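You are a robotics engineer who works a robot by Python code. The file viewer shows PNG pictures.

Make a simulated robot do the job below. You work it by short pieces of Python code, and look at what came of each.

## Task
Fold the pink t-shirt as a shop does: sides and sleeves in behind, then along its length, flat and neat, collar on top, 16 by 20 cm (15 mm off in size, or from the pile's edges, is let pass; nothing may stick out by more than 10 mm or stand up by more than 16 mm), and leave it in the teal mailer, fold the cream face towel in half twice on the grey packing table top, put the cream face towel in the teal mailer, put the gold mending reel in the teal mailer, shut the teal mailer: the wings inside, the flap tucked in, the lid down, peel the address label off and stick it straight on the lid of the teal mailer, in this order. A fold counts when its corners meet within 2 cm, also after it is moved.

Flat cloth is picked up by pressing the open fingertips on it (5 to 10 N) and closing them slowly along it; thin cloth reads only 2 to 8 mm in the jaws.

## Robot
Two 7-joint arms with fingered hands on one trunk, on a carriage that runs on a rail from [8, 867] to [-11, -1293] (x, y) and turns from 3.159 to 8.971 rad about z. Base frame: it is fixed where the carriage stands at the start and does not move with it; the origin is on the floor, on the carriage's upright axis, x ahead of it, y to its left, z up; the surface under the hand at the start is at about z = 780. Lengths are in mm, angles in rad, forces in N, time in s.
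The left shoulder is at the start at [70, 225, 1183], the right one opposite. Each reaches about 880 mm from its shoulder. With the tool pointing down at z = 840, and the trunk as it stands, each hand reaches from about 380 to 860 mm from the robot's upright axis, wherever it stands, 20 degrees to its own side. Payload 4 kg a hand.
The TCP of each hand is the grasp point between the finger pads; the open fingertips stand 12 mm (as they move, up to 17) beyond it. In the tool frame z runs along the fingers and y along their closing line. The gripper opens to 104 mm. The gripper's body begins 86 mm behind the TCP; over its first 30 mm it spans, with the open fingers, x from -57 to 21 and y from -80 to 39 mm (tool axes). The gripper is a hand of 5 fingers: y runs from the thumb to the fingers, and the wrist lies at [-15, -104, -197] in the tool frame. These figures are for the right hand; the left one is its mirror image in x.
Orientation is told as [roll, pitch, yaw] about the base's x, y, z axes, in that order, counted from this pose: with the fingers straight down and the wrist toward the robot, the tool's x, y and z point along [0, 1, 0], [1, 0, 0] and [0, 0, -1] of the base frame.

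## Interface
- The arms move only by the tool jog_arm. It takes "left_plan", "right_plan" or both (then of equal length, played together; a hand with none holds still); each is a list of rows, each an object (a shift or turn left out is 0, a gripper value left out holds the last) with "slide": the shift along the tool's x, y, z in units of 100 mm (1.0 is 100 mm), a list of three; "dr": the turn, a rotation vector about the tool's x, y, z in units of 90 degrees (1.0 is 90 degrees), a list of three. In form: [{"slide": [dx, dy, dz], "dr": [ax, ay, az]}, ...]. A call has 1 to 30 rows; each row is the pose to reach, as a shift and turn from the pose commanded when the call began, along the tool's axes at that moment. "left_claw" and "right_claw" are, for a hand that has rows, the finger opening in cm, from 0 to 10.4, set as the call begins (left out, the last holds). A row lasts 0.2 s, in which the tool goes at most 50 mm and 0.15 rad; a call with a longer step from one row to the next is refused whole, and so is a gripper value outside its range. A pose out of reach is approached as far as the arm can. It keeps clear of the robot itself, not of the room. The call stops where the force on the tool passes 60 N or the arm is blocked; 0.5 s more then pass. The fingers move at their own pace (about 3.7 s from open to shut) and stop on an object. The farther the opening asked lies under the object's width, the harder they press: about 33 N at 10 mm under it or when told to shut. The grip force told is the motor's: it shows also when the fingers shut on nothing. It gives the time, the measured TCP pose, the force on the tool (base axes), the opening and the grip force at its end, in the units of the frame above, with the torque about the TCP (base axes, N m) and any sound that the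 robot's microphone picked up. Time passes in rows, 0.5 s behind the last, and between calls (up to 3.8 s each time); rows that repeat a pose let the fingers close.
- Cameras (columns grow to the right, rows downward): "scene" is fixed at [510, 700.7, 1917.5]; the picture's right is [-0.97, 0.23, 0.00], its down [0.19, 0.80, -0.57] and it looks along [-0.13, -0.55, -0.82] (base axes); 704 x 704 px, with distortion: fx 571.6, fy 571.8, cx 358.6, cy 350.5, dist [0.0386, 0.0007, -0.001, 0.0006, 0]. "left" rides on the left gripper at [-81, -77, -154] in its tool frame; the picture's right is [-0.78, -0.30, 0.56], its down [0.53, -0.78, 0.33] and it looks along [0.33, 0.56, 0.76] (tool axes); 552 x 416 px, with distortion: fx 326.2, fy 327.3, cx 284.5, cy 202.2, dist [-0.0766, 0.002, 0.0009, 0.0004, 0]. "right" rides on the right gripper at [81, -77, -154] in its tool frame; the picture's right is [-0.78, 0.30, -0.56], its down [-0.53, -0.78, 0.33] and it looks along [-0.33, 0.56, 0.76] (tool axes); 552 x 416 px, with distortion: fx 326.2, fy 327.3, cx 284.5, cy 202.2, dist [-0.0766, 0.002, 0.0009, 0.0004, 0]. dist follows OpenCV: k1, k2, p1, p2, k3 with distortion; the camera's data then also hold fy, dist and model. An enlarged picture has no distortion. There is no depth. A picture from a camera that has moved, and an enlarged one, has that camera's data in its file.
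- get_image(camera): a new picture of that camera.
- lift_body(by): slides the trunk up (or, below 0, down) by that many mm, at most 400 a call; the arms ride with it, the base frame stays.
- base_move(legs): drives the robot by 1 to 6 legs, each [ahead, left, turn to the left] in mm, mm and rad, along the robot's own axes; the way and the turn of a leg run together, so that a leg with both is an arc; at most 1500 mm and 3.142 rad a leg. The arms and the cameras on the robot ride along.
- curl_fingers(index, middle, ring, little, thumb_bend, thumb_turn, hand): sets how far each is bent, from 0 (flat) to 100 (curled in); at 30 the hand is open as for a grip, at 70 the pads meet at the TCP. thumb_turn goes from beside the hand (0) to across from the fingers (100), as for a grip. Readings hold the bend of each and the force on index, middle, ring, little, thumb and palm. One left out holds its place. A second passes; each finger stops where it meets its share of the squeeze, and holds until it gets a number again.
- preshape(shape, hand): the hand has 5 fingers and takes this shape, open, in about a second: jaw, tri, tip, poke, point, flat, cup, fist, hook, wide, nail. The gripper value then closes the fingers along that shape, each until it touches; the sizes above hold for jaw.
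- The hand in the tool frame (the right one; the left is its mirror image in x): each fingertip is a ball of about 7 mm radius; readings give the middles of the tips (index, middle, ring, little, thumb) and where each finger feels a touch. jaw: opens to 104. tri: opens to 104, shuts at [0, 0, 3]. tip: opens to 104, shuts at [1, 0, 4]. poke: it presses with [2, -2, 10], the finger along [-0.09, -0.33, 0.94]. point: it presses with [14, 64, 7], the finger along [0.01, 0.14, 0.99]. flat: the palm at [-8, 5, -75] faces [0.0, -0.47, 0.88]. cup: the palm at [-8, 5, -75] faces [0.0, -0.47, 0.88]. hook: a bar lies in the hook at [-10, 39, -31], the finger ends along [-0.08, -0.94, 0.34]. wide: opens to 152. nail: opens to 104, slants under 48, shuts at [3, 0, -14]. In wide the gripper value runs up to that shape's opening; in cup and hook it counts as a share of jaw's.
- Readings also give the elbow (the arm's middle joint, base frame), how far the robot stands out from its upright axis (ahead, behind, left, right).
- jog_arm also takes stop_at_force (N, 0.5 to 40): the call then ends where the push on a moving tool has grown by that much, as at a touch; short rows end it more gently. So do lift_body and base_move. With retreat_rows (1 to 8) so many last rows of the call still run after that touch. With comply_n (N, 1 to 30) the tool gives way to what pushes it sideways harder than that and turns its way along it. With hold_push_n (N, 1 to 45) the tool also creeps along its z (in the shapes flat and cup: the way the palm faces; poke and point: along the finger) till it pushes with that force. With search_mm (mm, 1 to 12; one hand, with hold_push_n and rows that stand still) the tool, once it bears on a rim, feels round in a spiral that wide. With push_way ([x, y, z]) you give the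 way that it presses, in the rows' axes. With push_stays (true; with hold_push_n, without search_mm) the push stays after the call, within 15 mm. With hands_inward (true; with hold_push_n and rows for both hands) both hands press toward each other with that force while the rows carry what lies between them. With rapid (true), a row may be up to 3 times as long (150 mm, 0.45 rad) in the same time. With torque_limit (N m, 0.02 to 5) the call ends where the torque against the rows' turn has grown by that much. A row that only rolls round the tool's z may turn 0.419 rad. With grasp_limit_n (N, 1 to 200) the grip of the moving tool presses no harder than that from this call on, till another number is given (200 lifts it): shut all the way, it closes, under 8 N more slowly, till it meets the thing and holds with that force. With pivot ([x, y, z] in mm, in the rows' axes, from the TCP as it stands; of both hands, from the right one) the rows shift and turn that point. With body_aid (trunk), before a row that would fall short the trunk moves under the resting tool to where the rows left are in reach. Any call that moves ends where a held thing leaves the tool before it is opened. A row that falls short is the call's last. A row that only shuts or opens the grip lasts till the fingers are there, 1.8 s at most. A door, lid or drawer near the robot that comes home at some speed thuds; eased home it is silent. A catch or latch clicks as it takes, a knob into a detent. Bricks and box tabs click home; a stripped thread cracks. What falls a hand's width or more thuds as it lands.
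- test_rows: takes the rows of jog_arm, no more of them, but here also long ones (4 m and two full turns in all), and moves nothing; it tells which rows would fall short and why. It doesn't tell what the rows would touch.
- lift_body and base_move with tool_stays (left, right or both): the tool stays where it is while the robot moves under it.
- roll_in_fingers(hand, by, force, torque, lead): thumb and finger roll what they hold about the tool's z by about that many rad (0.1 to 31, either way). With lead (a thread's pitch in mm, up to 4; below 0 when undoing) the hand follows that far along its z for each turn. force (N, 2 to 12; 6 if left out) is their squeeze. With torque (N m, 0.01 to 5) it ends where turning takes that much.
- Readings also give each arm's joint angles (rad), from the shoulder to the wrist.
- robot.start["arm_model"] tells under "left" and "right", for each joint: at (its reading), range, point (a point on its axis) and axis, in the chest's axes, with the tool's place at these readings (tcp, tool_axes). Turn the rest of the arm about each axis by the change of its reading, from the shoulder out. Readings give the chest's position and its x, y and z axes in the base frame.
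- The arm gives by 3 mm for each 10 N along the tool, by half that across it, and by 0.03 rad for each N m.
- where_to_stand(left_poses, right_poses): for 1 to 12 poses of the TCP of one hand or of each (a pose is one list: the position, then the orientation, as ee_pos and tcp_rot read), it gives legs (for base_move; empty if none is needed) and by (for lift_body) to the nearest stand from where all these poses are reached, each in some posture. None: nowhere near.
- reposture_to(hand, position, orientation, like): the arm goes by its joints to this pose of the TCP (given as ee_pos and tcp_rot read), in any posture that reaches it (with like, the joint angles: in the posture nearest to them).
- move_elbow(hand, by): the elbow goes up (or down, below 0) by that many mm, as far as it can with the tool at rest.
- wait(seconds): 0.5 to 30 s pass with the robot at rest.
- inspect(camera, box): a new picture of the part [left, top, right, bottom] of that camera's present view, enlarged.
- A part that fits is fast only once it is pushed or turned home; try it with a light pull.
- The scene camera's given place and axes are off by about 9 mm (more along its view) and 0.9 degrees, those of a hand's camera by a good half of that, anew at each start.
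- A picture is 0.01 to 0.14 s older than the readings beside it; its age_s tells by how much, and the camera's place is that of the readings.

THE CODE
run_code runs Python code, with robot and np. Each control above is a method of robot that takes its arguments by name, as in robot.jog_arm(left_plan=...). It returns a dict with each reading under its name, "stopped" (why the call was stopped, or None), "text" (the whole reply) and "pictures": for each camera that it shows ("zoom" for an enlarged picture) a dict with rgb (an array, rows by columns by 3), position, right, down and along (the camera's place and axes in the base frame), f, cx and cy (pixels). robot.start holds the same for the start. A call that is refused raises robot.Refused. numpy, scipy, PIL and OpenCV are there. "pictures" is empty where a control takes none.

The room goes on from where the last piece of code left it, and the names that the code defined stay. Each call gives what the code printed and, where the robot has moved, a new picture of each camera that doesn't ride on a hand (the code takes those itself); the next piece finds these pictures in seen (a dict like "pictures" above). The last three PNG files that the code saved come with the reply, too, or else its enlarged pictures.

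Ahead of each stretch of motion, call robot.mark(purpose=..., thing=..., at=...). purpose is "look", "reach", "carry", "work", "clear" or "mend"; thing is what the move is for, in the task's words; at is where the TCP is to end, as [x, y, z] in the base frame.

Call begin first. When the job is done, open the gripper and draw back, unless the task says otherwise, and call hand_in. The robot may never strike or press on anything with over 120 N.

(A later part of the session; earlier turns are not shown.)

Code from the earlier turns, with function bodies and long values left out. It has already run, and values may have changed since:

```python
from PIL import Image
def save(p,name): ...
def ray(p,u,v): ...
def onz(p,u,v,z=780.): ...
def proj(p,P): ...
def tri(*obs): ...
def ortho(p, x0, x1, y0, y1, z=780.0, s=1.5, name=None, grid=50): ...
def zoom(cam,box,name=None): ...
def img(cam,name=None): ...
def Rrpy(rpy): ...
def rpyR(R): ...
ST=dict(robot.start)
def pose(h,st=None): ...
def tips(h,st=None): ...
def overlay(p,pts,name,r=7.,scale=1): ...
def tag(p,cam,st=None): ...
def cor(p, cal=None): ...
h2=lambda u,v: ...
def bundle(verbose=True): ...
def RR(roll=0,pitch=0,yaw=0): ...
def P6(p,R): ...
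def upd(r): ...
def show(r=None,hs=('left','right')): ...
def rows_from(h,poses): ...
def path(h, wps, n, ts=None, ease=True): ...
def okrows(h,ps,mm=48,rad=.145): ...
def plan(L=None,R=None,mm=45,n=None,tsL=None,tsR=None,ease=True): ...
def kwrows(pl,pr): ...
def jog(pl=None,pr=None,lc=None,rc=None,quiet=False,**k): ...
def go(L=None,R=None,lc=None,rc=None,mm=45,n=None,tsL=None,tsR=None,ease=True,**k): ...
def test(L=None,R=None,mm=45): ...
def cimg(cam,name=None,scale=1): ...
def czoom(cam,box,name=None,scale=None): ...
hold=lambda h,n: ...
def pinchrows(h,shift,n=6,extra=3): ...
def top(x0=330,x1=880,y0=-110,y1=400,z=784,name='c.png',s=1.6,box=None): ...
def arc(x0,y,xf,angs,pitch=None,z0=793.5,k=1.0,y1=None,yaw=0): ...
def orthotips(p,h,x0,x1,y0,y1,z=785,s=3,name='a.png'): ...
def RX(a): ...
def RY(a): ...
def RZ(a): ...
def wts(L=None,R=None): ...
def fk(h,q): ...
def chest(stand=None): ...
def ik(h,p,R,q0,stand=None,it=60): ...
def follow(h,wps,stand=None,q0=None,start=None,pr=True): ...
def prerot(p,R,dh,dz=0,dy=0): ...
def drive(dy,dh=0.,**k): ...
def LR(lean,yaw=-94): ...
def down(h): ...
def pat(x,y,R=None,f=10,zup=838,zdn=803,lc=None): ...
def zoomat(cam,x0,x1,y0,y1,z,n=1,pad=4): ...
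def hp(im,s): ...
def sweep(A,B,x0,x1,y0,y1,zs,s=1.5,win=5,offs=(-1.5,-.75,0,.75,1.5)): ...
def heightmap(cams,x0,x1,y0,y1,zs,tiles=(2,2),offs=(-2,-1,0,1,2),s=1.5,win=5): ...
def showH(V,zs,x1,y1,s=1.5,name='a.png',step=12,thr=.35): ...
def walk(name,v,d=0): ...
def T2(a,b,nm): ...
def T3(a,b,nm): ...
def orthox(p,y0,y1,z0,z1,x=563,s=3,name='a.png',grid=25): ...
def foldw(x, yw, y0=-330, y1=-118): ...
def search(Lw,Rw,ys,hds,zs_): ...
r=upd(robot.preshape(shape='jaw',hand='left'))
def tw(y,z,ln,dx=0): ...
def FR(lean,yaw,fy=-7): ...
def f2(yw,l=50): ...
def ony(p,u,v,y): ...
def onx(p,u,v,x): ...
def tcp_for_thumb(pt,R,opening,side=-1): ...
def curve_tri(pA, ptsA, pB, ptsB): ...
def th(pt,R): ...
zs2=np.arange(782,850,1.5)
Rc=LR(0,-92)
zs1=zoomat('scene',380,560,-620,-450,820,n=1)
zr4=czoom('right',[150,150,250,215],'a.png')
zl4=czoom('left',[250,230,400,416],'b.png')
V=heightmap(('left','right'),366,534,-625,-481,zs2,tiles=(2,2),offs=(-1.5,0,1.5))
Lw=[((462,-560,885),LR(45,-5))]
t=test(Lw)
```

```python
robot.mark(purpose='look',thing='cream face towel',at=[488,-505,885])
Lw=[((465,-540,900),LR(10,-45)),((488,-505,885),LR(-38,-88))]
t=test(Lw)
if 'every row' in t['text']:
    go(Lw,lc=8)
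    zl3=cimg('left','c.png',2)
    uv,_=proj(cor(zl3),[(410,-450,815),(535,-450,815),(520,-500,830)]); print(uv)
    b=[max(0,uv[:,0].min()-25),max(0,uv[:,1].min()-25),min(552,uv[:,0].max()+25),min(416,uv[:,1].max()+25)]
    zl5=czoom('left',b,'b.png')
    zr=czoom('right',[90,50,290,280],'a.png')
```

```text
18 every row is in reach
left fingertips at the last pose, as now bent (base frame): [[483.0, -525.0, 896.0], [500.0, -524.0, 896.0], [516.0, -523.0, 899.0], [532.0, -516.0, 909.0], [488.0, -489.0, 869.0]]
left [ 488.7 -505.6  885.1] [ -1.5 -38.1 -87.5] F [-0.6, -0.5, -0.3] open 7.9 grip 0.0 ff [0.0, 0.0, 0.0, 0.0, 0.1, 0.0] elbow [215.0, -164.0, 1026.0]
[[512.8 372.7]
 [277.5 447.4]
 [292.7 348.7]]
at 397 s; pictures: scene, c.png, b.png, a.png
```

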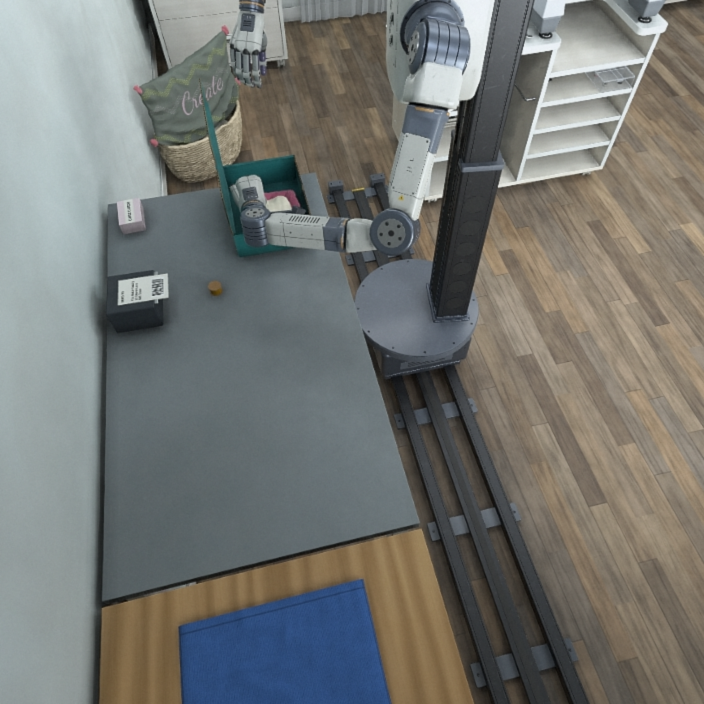

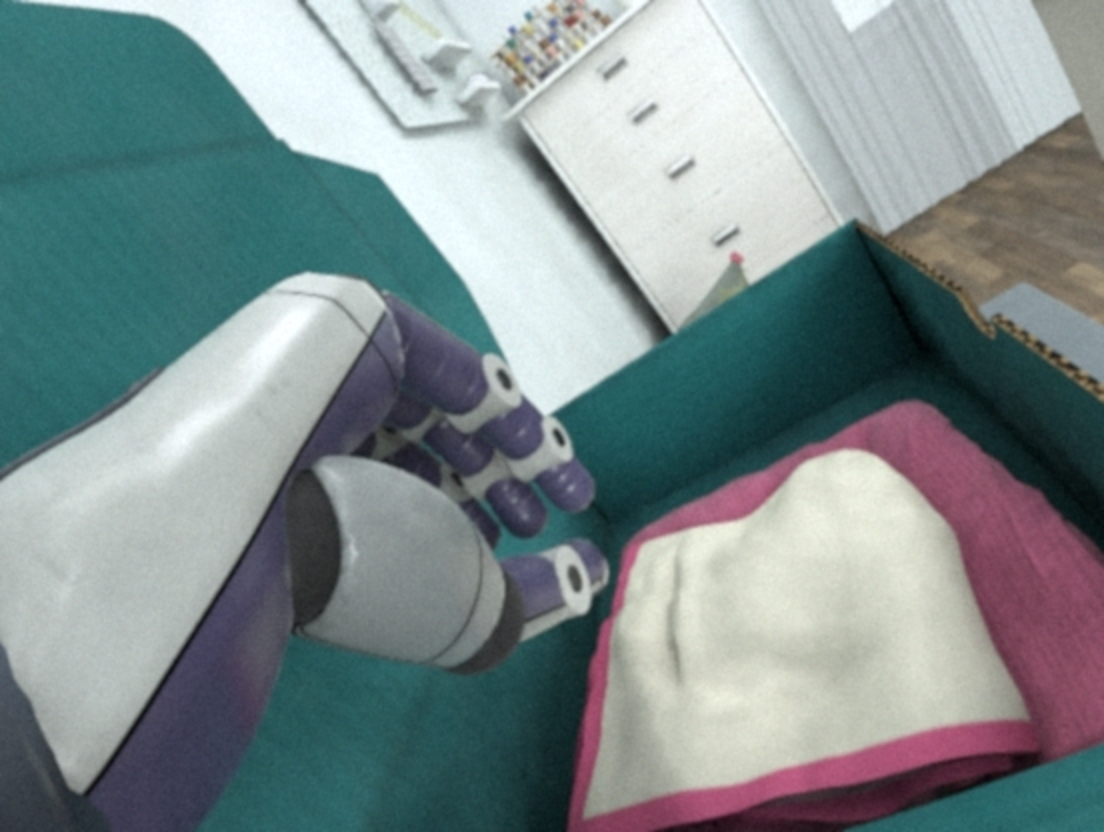

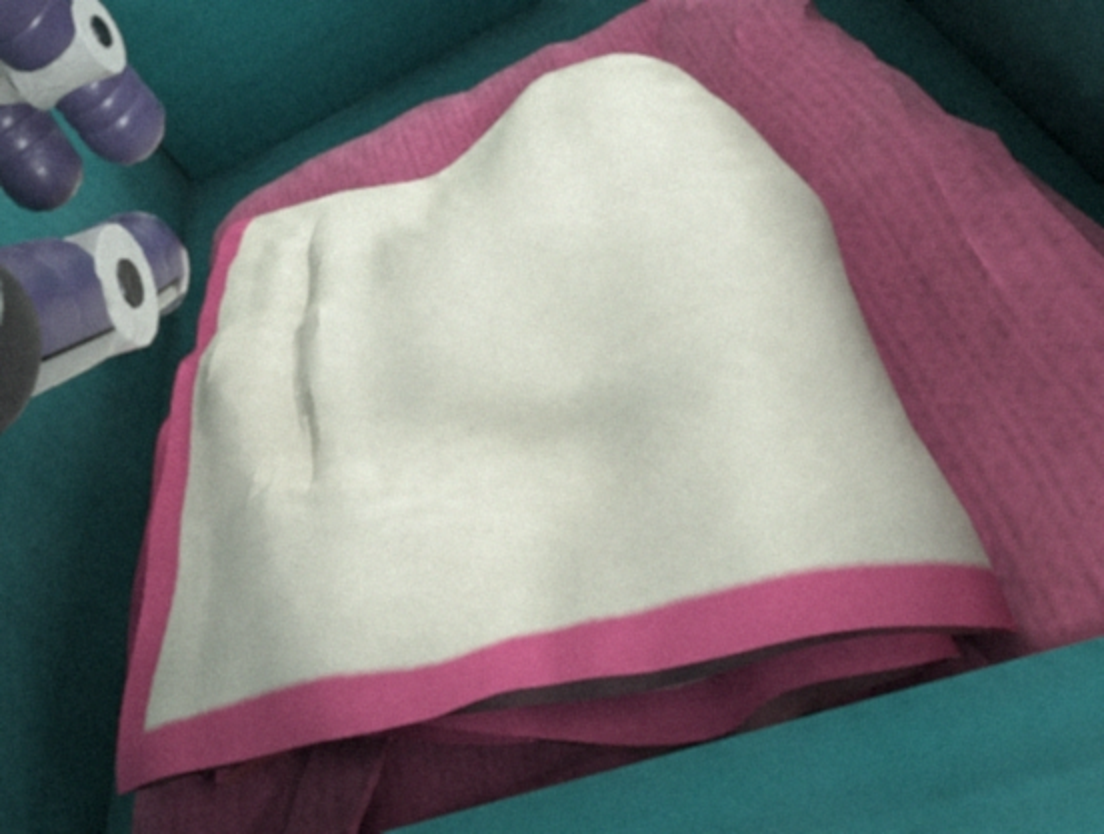

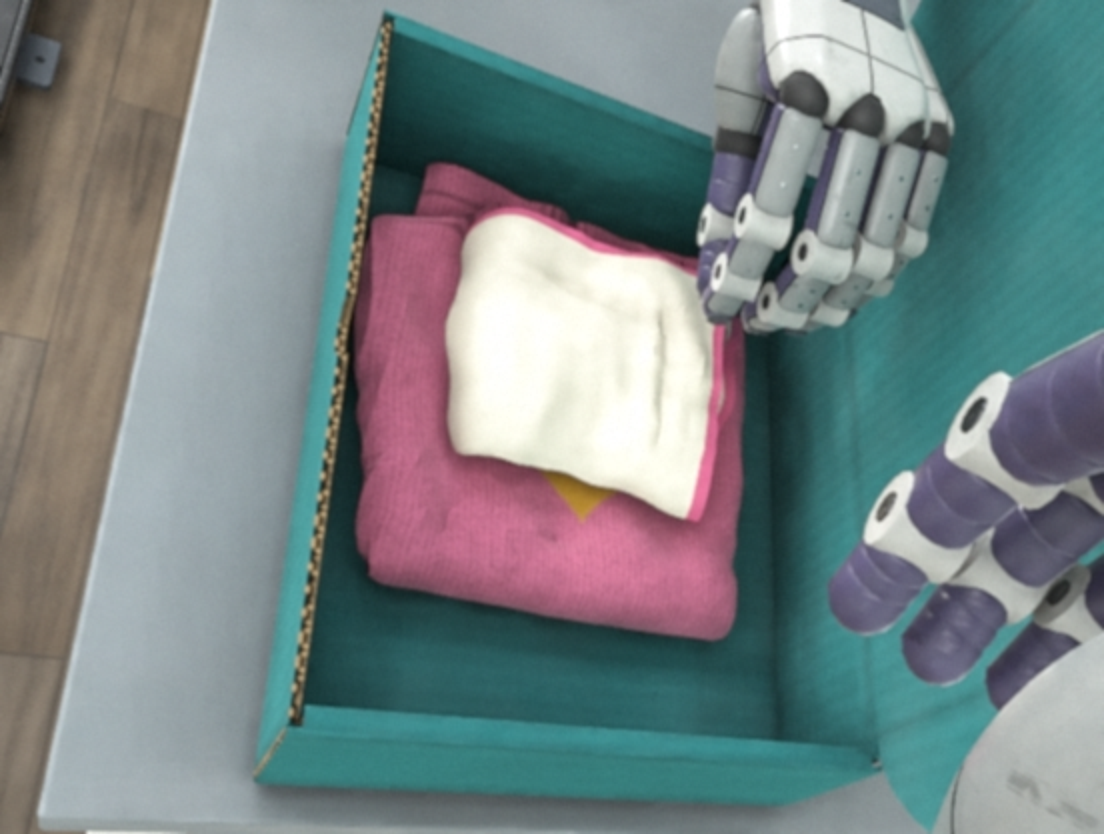

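```python
import inspect as _i
print(pose('left'),pose('right'))
pr_=czoom('right',[90,50,290,280],'a.png')
pl_=cimg('left','b.png',2)
ps_=zoomat('scene',340,580,-700,-400,820,1,10) if False else None
```

```text
<lambda> (h, n)
(array([ 488.7, -505.6,  885.1]), array([[ 1. ,  0. ,  0. ],
       [ 0. , -0.8, -0.6],
       [-0. ,  0.6, -0.8]])) (array([ 415.8, -732.4, 1070.7]), array([[-0.9,  0.4, -0. ],
       [ 0.4,  0.9,  0. ],
       [ 0. ,  0. , -1. ]]))
at 397 s; pictures: a.png, b.png
```

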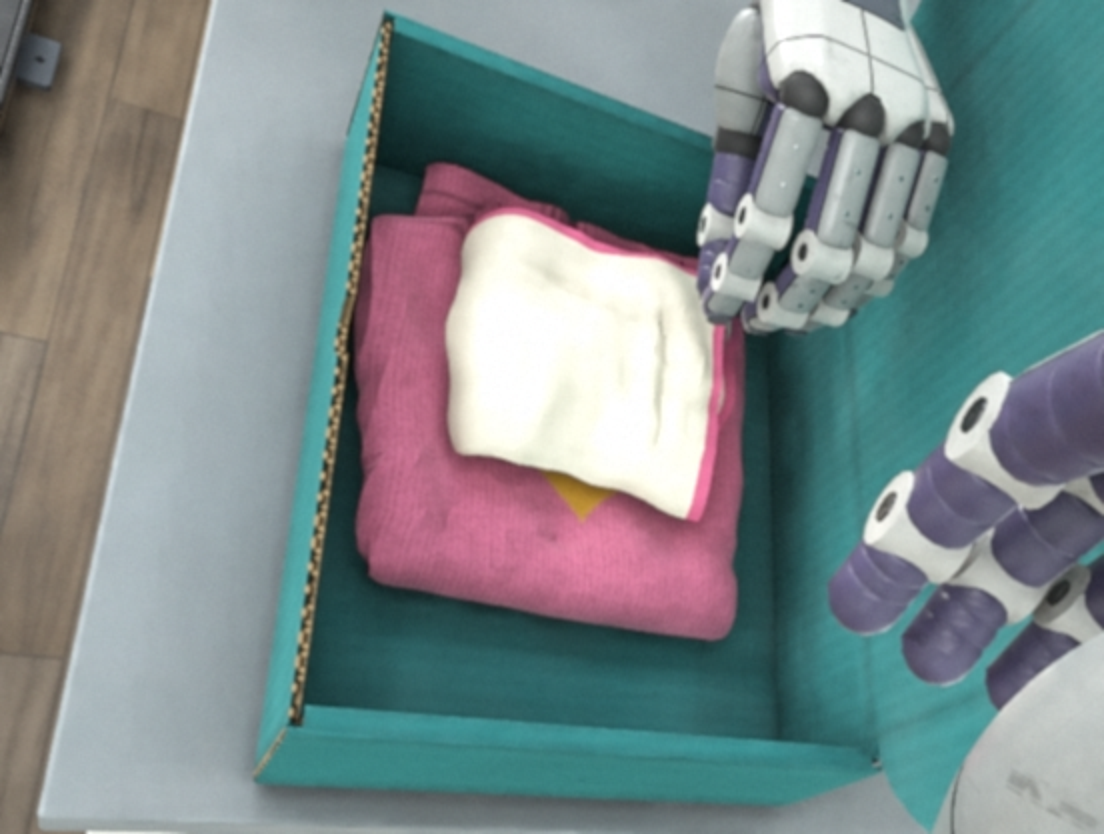

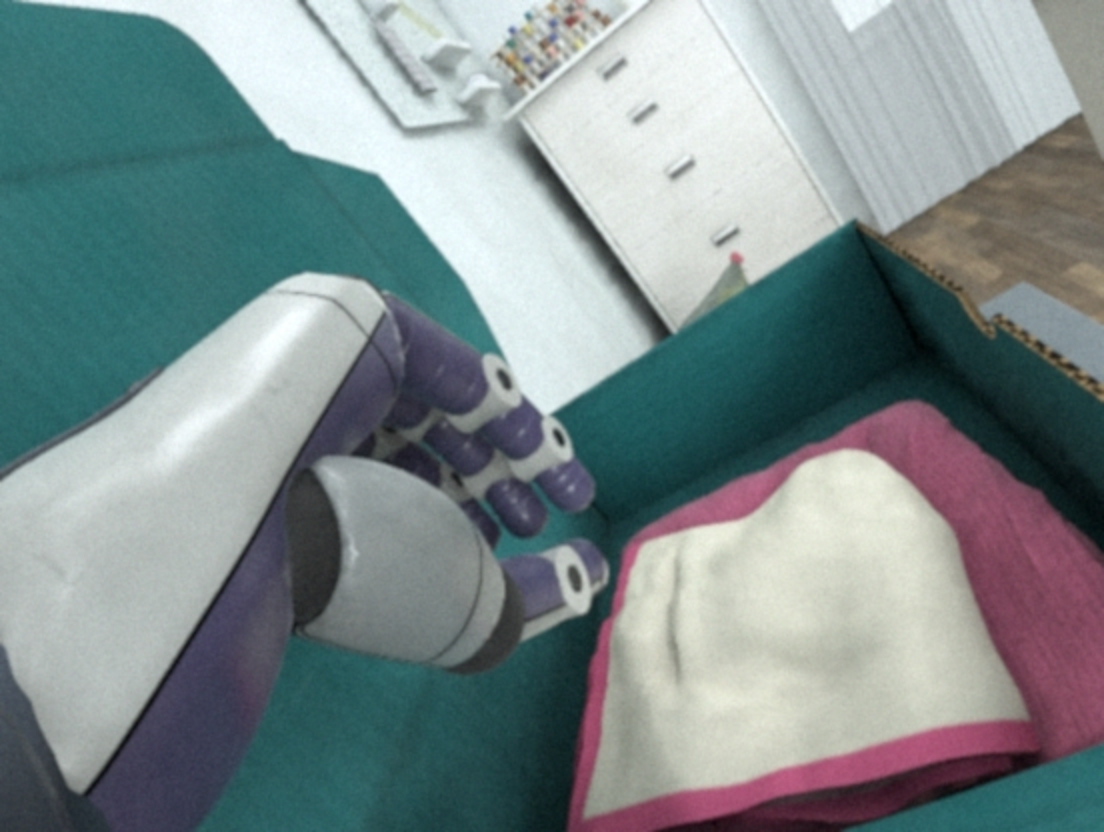

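```python
import cv2
from PIL import Image
zs_=zoomat('scene',350,570,-640,-400,830,1,6)
Image.fromarray(zs_['rgb']).resize((1056,1056),Image.BICUBIC).save('a.png')
zl=czoom('left',[250,280,430,416],'b.png')
zr=czoom('right',[175,75,245,145],'c.png')
print(zs_['rgb'].shape, zl['rgb'].shape, zr['rgb'].shape, cor(zl)['position'],cor(zr)['position'])
```

```text
(704, 704, 3) (417, 552, 3) (417, 552, 3) [ 404.6 -354.2  959. ] [ 315.  -772.9 1225.1]
at 397 s; pictures: a.png, b.png, c.png
```

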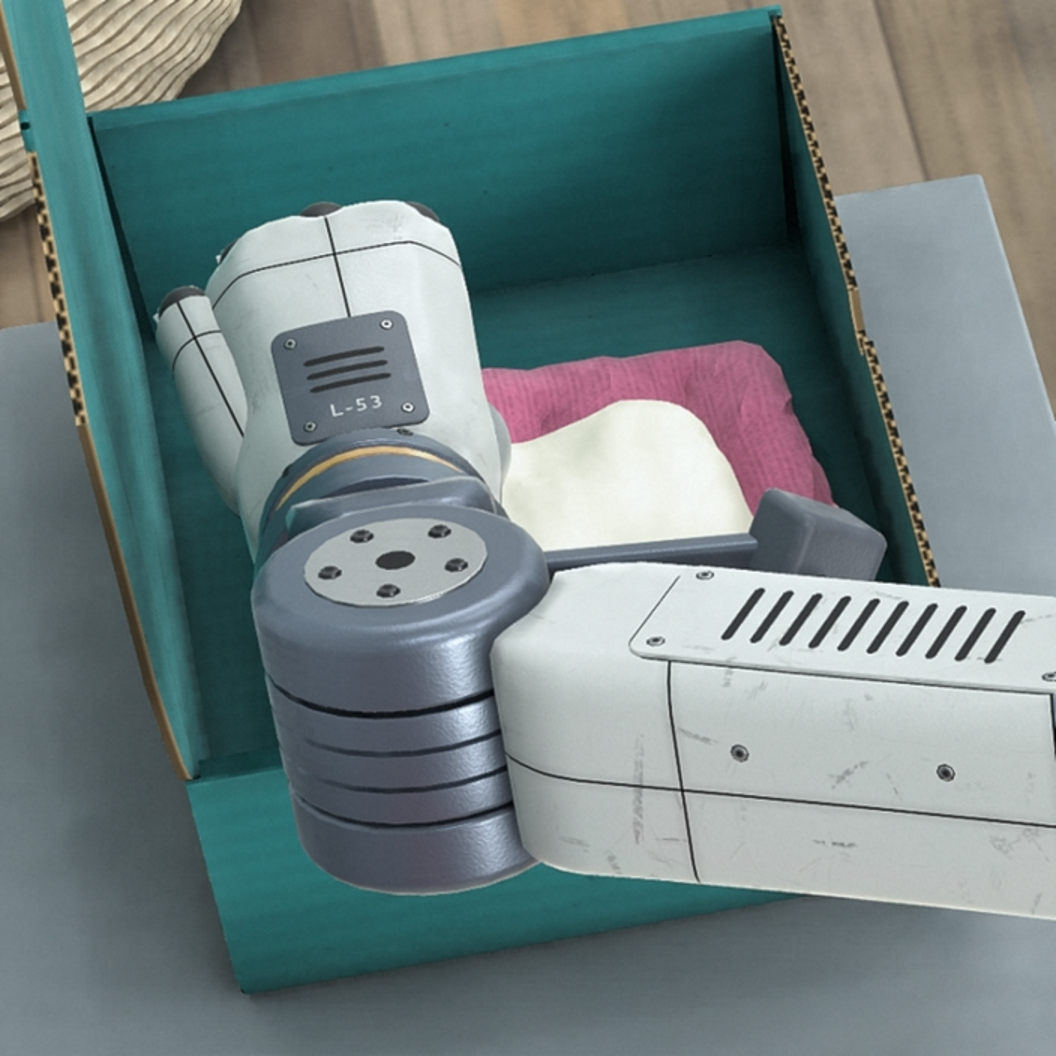

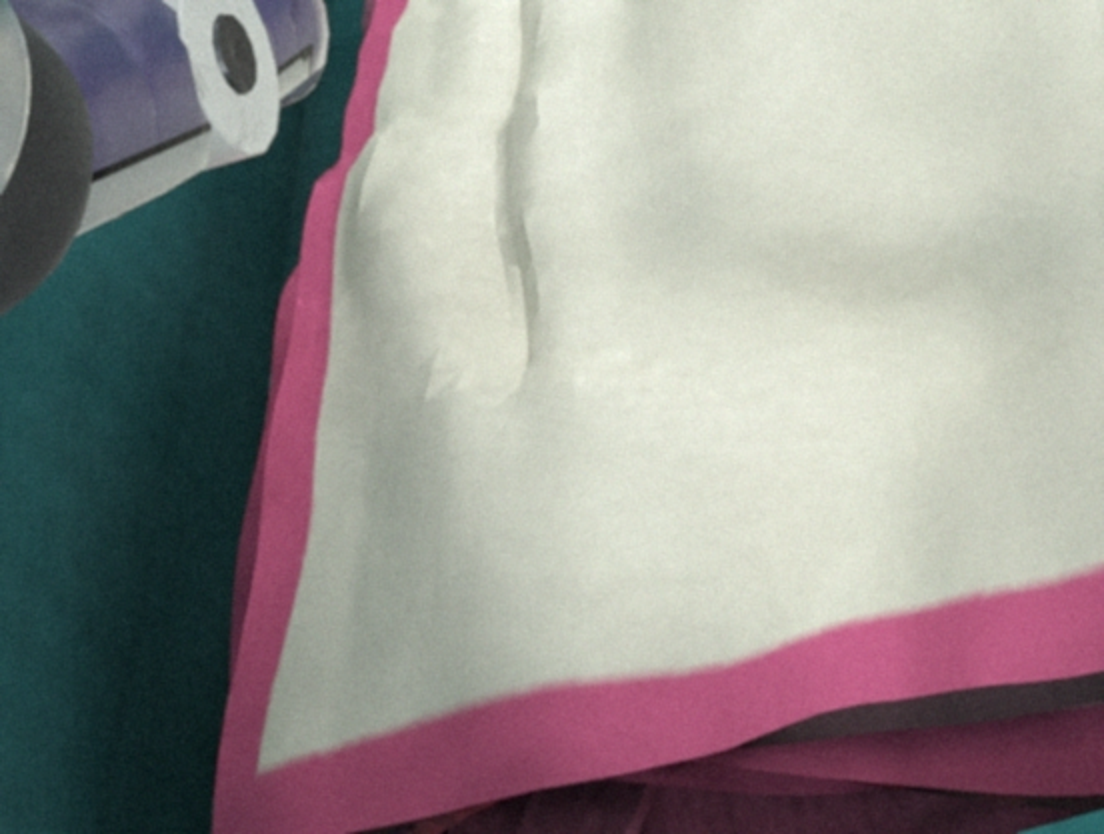

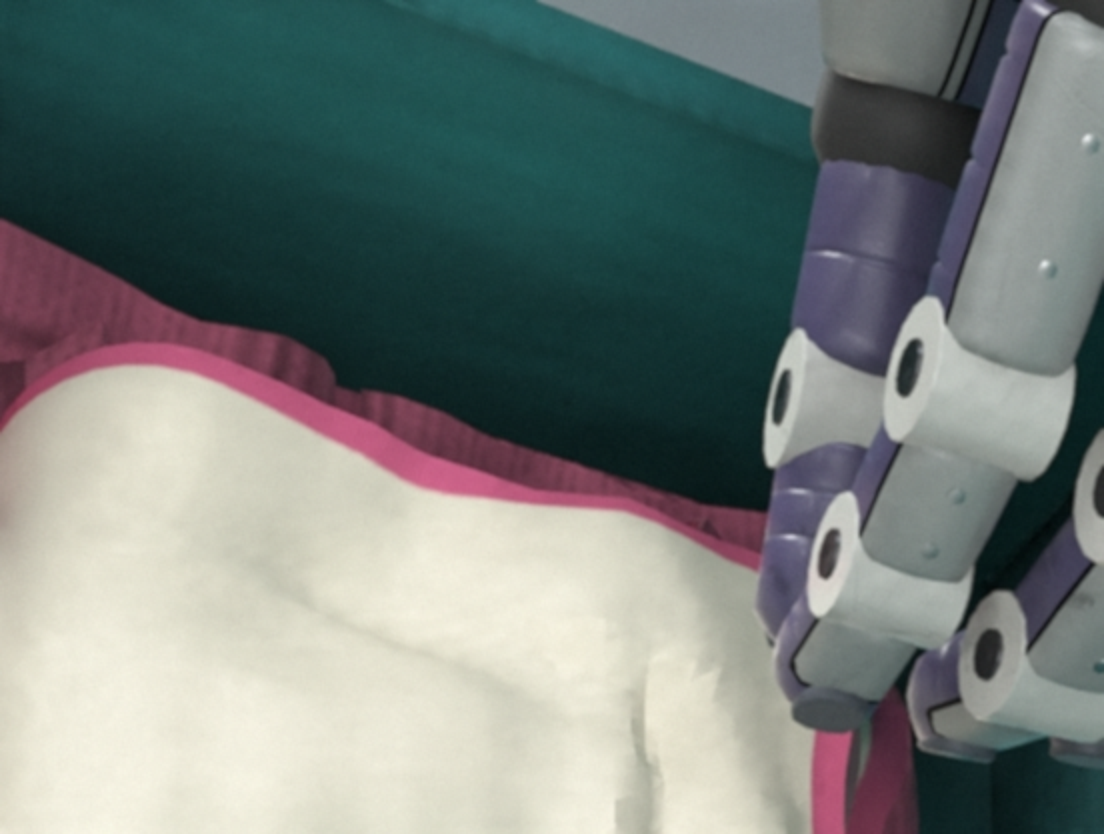

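```python
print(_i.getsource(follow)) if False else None
try:
    print(follow.__doc__)
except: pass
W=[(np.array([480,-440,935.]),LR(-15,-75)),(np.array([510,-320,925.]),RR(0,0,-55)),(np.array([633,-308,860.]),RR(0,0,-50)),(np.array([633,-308,795.]),RR(0,0,-50)),
   (np.array([633,-308,880.]),RR(0,0,-50)),(np.array([490,-330,900.]),RR(0,0,-40)),(np.array([470,-650,900.]),RR(0,0,-20)),(np.array([470,-652,798.]),RR(0,0,-20))]
t=test(W,None); print(t['text'][:600])
r=follow('left',W); print(r if not isinstance(r,tuple) else r[0])
```

```text
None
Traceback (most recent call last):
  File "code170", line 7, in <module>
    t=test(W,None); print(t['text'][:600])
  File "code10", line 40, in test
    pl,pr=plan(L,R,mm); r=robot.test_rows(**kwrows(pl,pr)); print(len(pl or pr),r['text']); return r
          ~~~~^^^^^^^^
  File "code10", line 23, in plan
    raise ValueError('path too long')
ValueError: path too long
at 397 s; pictures: none, as the robot has not moved
```

```python
print(pose('left')[0])
t=test(W[:4],None)
try:
    r=follow('left',W); print(r)
except Exception as e: print('err',e)
print(ST.keys())
```

```text
[ 488.7 -505.6  885.1]
18 every row is in reach
left fingertips at the last pose, as now bent (base frame): [[636.0, -320.0, 792.0], [649.0, -309.0, 792.0], [662.0, -299.0, 796.0], [675.0, -290.0, 808.0], [626.0, -298.0, 793.0]]
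left [ 480. -440.  935.] err 0.0 q [0.32, 0.89, -0.58, 1.87, 1.53, -0.91, -0.74] elb [ 222.  -82. 1098.] wr [ 467. -288. 1098.]
left [ 510. -320.  925.] err 0.0 q [0.27, 1.1, -0.53, 1.89, 1.28, -0.9, -0.36] elb [ 203.  -39. 1150.] wr [ 462. -226. 1122.]
left [ 633. -308.  860.] err 0.0 q [0.54, 0.78, -0.62, 1.31, 1.28, -0.93, -0.64] elb [ 275. -118. 1097.] wr [ 577. -218. 1057.]
left [ 633. -308.  795.] err 0.0 q [0.52, 0.68, -0.63, 1.12, 1.31, -0.84, -0.8] elb [ 277. -144. 1076.] wr [ 577. -218.  992.]
left [ 633. -308.  880.] err 0.0 q [0.56, 0.8, -0.61, 1.35, 1.28, -0.97, -0.6] elb [ 276. -112. 1104.] wr [ 577. -218. 1077.]
left [ 490. -330.  900.] err 0.0 q [0.13, 1.08, -0.52, 2.01, 0.9, -0.84, 0.11] elb [ 183.  -39. 1137.] wr [ 420. -251. 1097.]
left [ 470. -650.  900.] err 0.0 q [0.41, 0.11, -0.9, 1.8, -0.03, -1.48, 0.74] elb [ 247. -325.  997.] wr [ 377. -600. 1097.]
left [ 470. -652.  798.] err 0.0 q [0.34, 0.12, -0.96, 1.55, -0.11, -1.19, 0.82] elb [ 226. -320.  987.] wr [ 377. -602.  995.]
[(array([ 0.3,  0.9, -0.6,  1.9,  1.5, -0.9, -0.7]), np.float64(0.003834636123578132), array([[  87.6, -393.3, 1302.9],
       [  98.2, -324.1, 1302.9],
       [ 130.1, -248.5, 1242.4],
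       [ 221.8,  -81.8, 1098. ],
       [ 307.9, -140. , 1089.8],
       [ 467.4, -287.8, 1098.5],
       [ 476. , -330.1, 1064.2]]), np.float64(0.2567592792045341)), (array([ 0.3,  1.1, -0.5,  1.9,  1.3, -0.9, -0.4]), np.float64(0.004766668795683097), array([[  87.6, -393.3, 1302.9],
       [  98.2, -324.1, 1302.9],
       [ 124.4, -236.3, 1258.2],
       [ 203.5,  -38.7, 1149.7],
       [ 293.5,  -89.1, 1134.4],
       [ 462.3, -225.9, 1122.3],
       [ 481.4, -253. , 1078.2]]), np.float64(0.23541562198035093)), (array([ 0.5,  0.8, -0.6,  1.3,  1.3, -0.9, -0.6]), np.float64(0.00018984369151328514), array([[  87.6, -393.3, 1302.9],
       [  98.2, -324.1, 1302.9],
       [ 146.3, -259.1, 1240.8],
       [ 275.3, -118.4, 1097.2],
       [ 375.1, -140.1, 1076.1],
       [ 577.3, -218.4, 1057.3],
       [ 598.6, -243.7, 1013.3]]), np.float64(0.8241743767278227)), (array([ 0.5,  0.7, -0.6,  1.1,  1.3, -0.8, -0.8]), np.float64(0.00018487995913659595), array([[  87.6, -393.3, 1302.9],
       [  98.2, -324.1, 1302.9],
       [ 147. , -266.5, 1234.3],
       [ 276.9, -143.9, 1075.7],
       [ 374. , -157.4, 1040.3],
       [ 577.3, -218.4,  992.3],
       [ 598.6, -243.7,  948.3]]), np.float64(1.0111281749039367)), (array([ 0.6,  0.8, -0.6,  1.4,  1.3, -1. , -0.6]), np.float64(0.000208777485120668), array([[  87.6, -393.3, 1302.9],
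       [  98.2, -324.1, 1302.9],
       [ 146.5, -257.4, 1242.8],
       [ 276. , -112.3, 1104. ],
       [ 376.1, -136. , 1087.4],
       [ 577.3, -218.4, 1077.3],
       [ 598.6, -243.7, 1033.3]]), np.float64(0.7779868478525289)), (array([ 0.1,  1.1, -0.5,  2. ,  0.9, -0.8,  0.1]), np.float64(0.011076656953925079), array([[  87.6, -393.3, 1302.9],
       [  98.2, -324.1, 1302.9],
       [ 118.3, -236.4, 1255. ],
       [ 182.5,  -39.2, 1136.5],
       [ 265.8,  -98.6, 1116.3],
       [ 419.5, -251.5, 1097.2],
       [ 445. , -272.7, 1053.2]]), np.float64(0.12166035329884917)), (array([ 0.4,  0.1, -0.9,  1.8, -0. , -1.5,  0.7]), np.float64(0.004478008521320596), array([[  87.6, -393.3, 1302.9],
       [  98.2, -324.1, 1302.9],
       [ 140.1, -319.1, 1210.1],
       [ 247.3, -324.8,  996.7],
       [ 295.6, -414.9, 1017.3],
       [ 376.9, -600.2, 1097.2],
       [ 408.1, -611.5, 1053.2]]), np.float64(0.33468099497888937)), (array([ 0.3,  0.1, -1. ,  1.5, -0.1, -1.2,  0.8]), np.float64(0.0014793456868433335), array([[  87.6, -393.3, 1302.9],
       [  98.2, -324.1, 1302.9],
       [ 133.9, -317.3, 1207.6],
       [ 225.9, -319.5,  987.2],
       [ 278.8, -408.8,  977. ],
       [ 376.9, -602.2,  995.2],
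       [ 408.1, -613.5,  951.3]]), np.float64(0.5201175781788022))]
dict_keys(['stopped', 'text', 'time_s', 'left_ee_pos', 'left_tcp_rot', 'left_force', 'left_torque', 'left_opening', 'left_gripper_force', 'left_shape', 'left_bend', 'left_finger forces', 'left_fingertips', 'left_joint angles', 'left_elbow', 'right_ee_pos', 'right_tcp_rot', 'right_force', 'right_torque', 'right_opening', 'right_gripper_force', 'right_shape', 'right_bend', 'right_finger forces', 'right_fingertips', 'right_joint angles', 'right_elbow', 'trunk travel left (down, up)', 'robot x, y, heading', 'stands out', 'chest position', 'chest axes', 'pictures', 'arm_model', "left joints allow a turn about the tool's z of", "right joints allow a turn about the tool's z of", 'left_mean force', 'right_mean force', 'left_touch', 'stopped in row 1 (right hand)', 'right hand out of reach, approached as far as the arm can', 'stopped in row 4 (left hand)', 'stopped in row 9 (left hand)'])
at 397 s; pictures: scene
```

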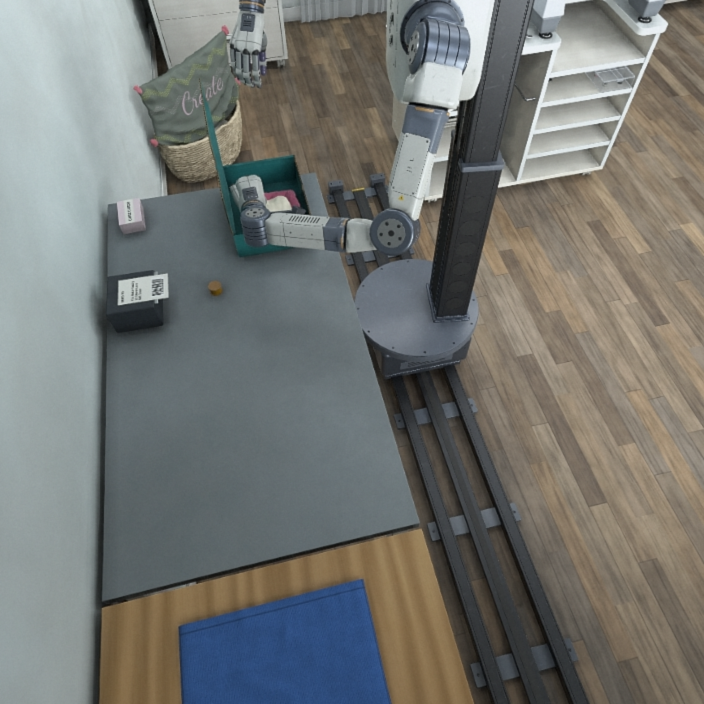

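```python
robot.mark(purpose='reach',thing='gold mending reel',at=[633,-308,795])
r=go(L=[(np.array([468,-440,925.]),LR(-15,-75)),(np.array([468,-335,920.]),RR(0,0,-55))],lc=50,mm=40)
pl_=cimg('left','a.png',2)
zr=czoom('right',[90,50,290,280],'b.png')
print(proj(cor(pl_),np.array([523,-455,822.])))
```

```text
left [ 467.8 -334.9  920.6] [  0.1   0.1 -54.9] F [0.1, -0.1, -0.1] open 48.4 grip 0.0 ff [0.0, 0.1, 0.0, 0.1, 0.0, 0.0] elbow [183.0, -28.1, 1157.0]
(array([[316.5, 154.3]]), array([324.2]))
at 399 s; pictures: scene, a.png, b.png
```

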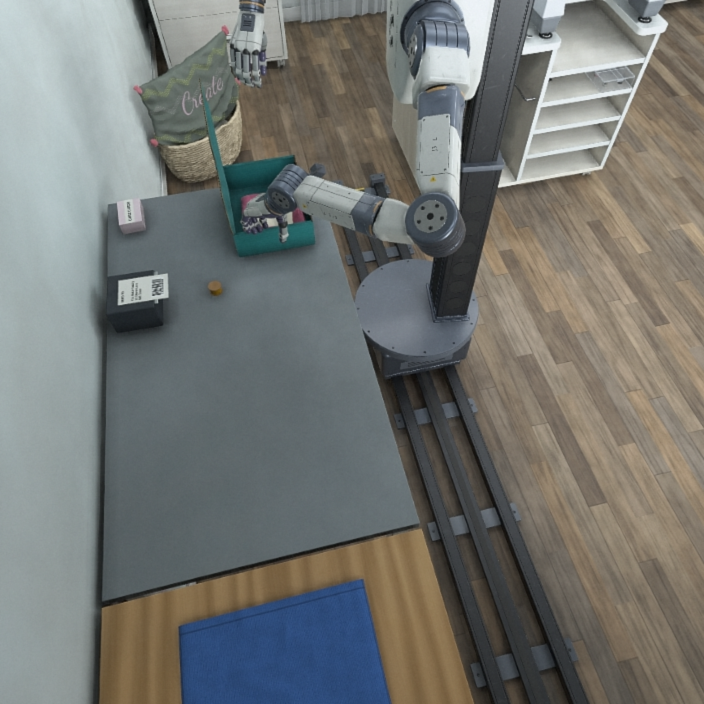

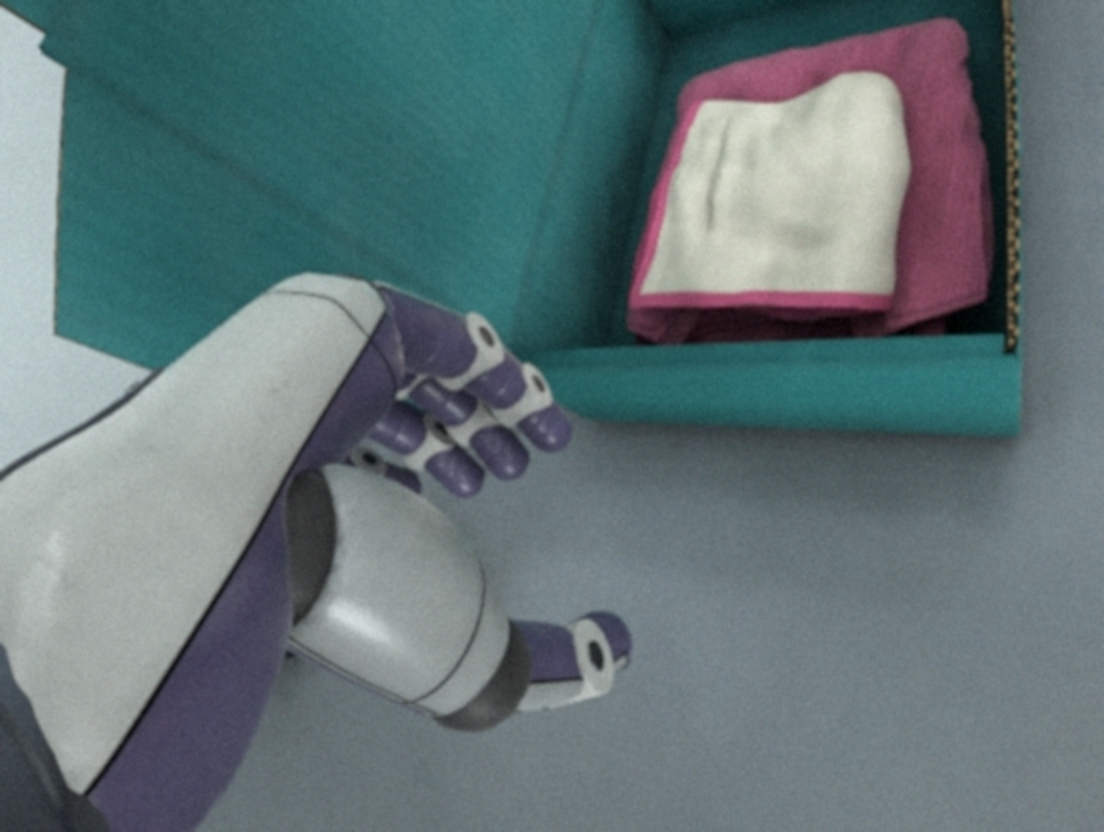

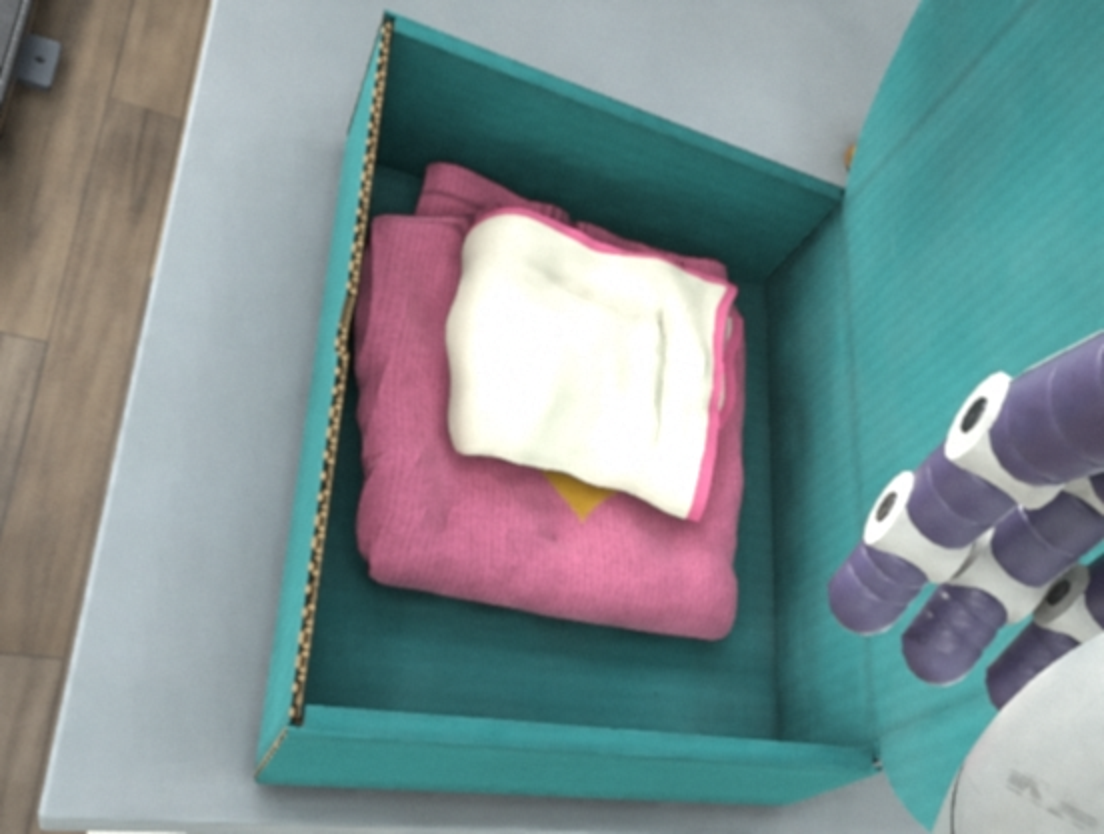

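```python
zl=czoom('left',[305,115,385,175],'a.png')
zr=czoom('right',[205,112,265,172],'b.png')
def enh(p,name,g=0.6):
    im=p['rgb'].astype(float)/255
    im=(im**g*255).clip(0,255).astype(np.uint8)
    Image.fromarray(im).resize((1104,834),Image.BICUBIC).save(name)
enh(zl,'a.png'); 
zl2=czoom('left',[375,115,455,175],'c.png'); enh(zl2,'c.png')
```

```text
at 399 s; pictures: b.png, a.png, c.png
```

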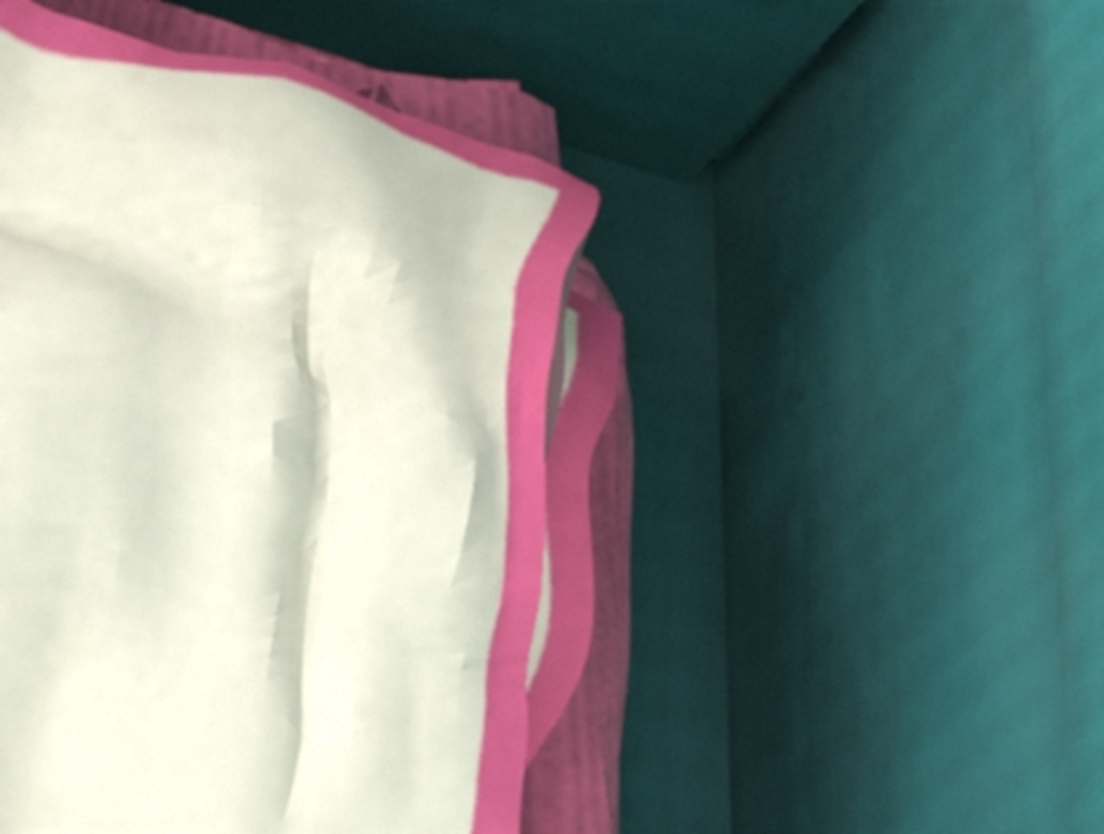

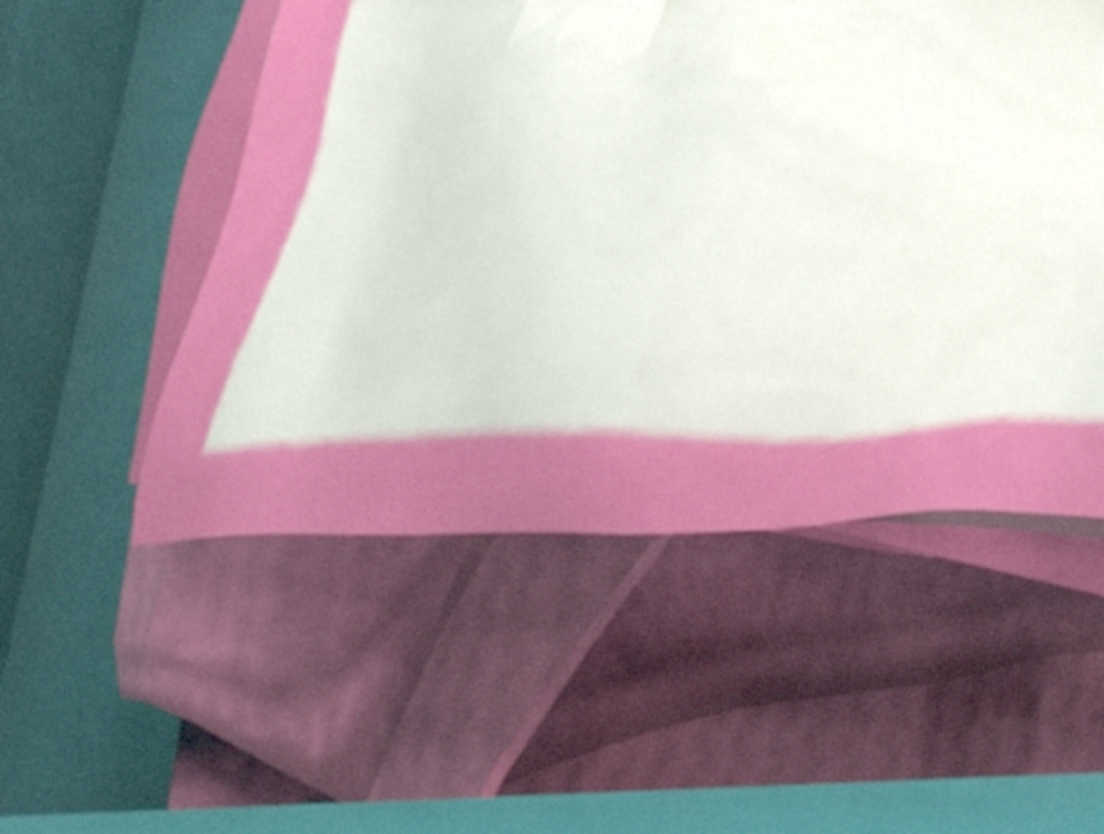

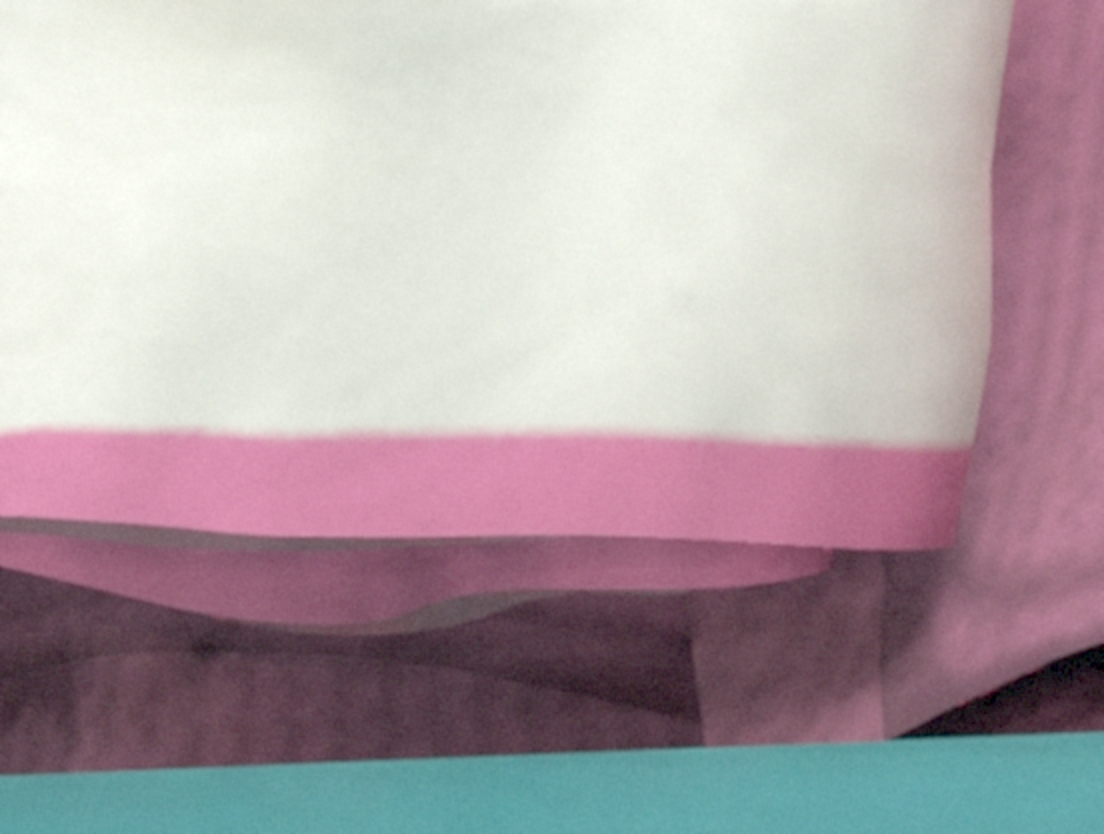

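```python
A=tri((cor(zr),*h2(603,190)),(cor(zl),*h2(131,545)))
B=tri((cor(zr),*h2(622,316)),(cor(zl),*h2(130,483)))
C=tri((cor(zr),*h2(558,190)),(cor(zl),*h2(203,453)))
print(A,B,C)
zr2=czoom('right',[222,118,252,148],'a.png')
zl3=czoom('left',[300,140,340,170],'b.png'); enh(zl3,'b.png',0.7)
zs_=zoomat('scene',480,560,-520,-430,825,1,2)
Image.fromarray(zs_['rgb']).resize((1056,1056),Image.BICUBIC).save('c.png')
```

```text
(array([ 525.5, -456.2,  820.8]), [0.6, 0.6]) (array([ 532.6, -466.4,  811.7]), [0.7, 0.7]) (array([ 518. , -461. ,  824.6]), [0.9, 0.9])
at 399 s; pictures: a.png, b.png, c.png
```

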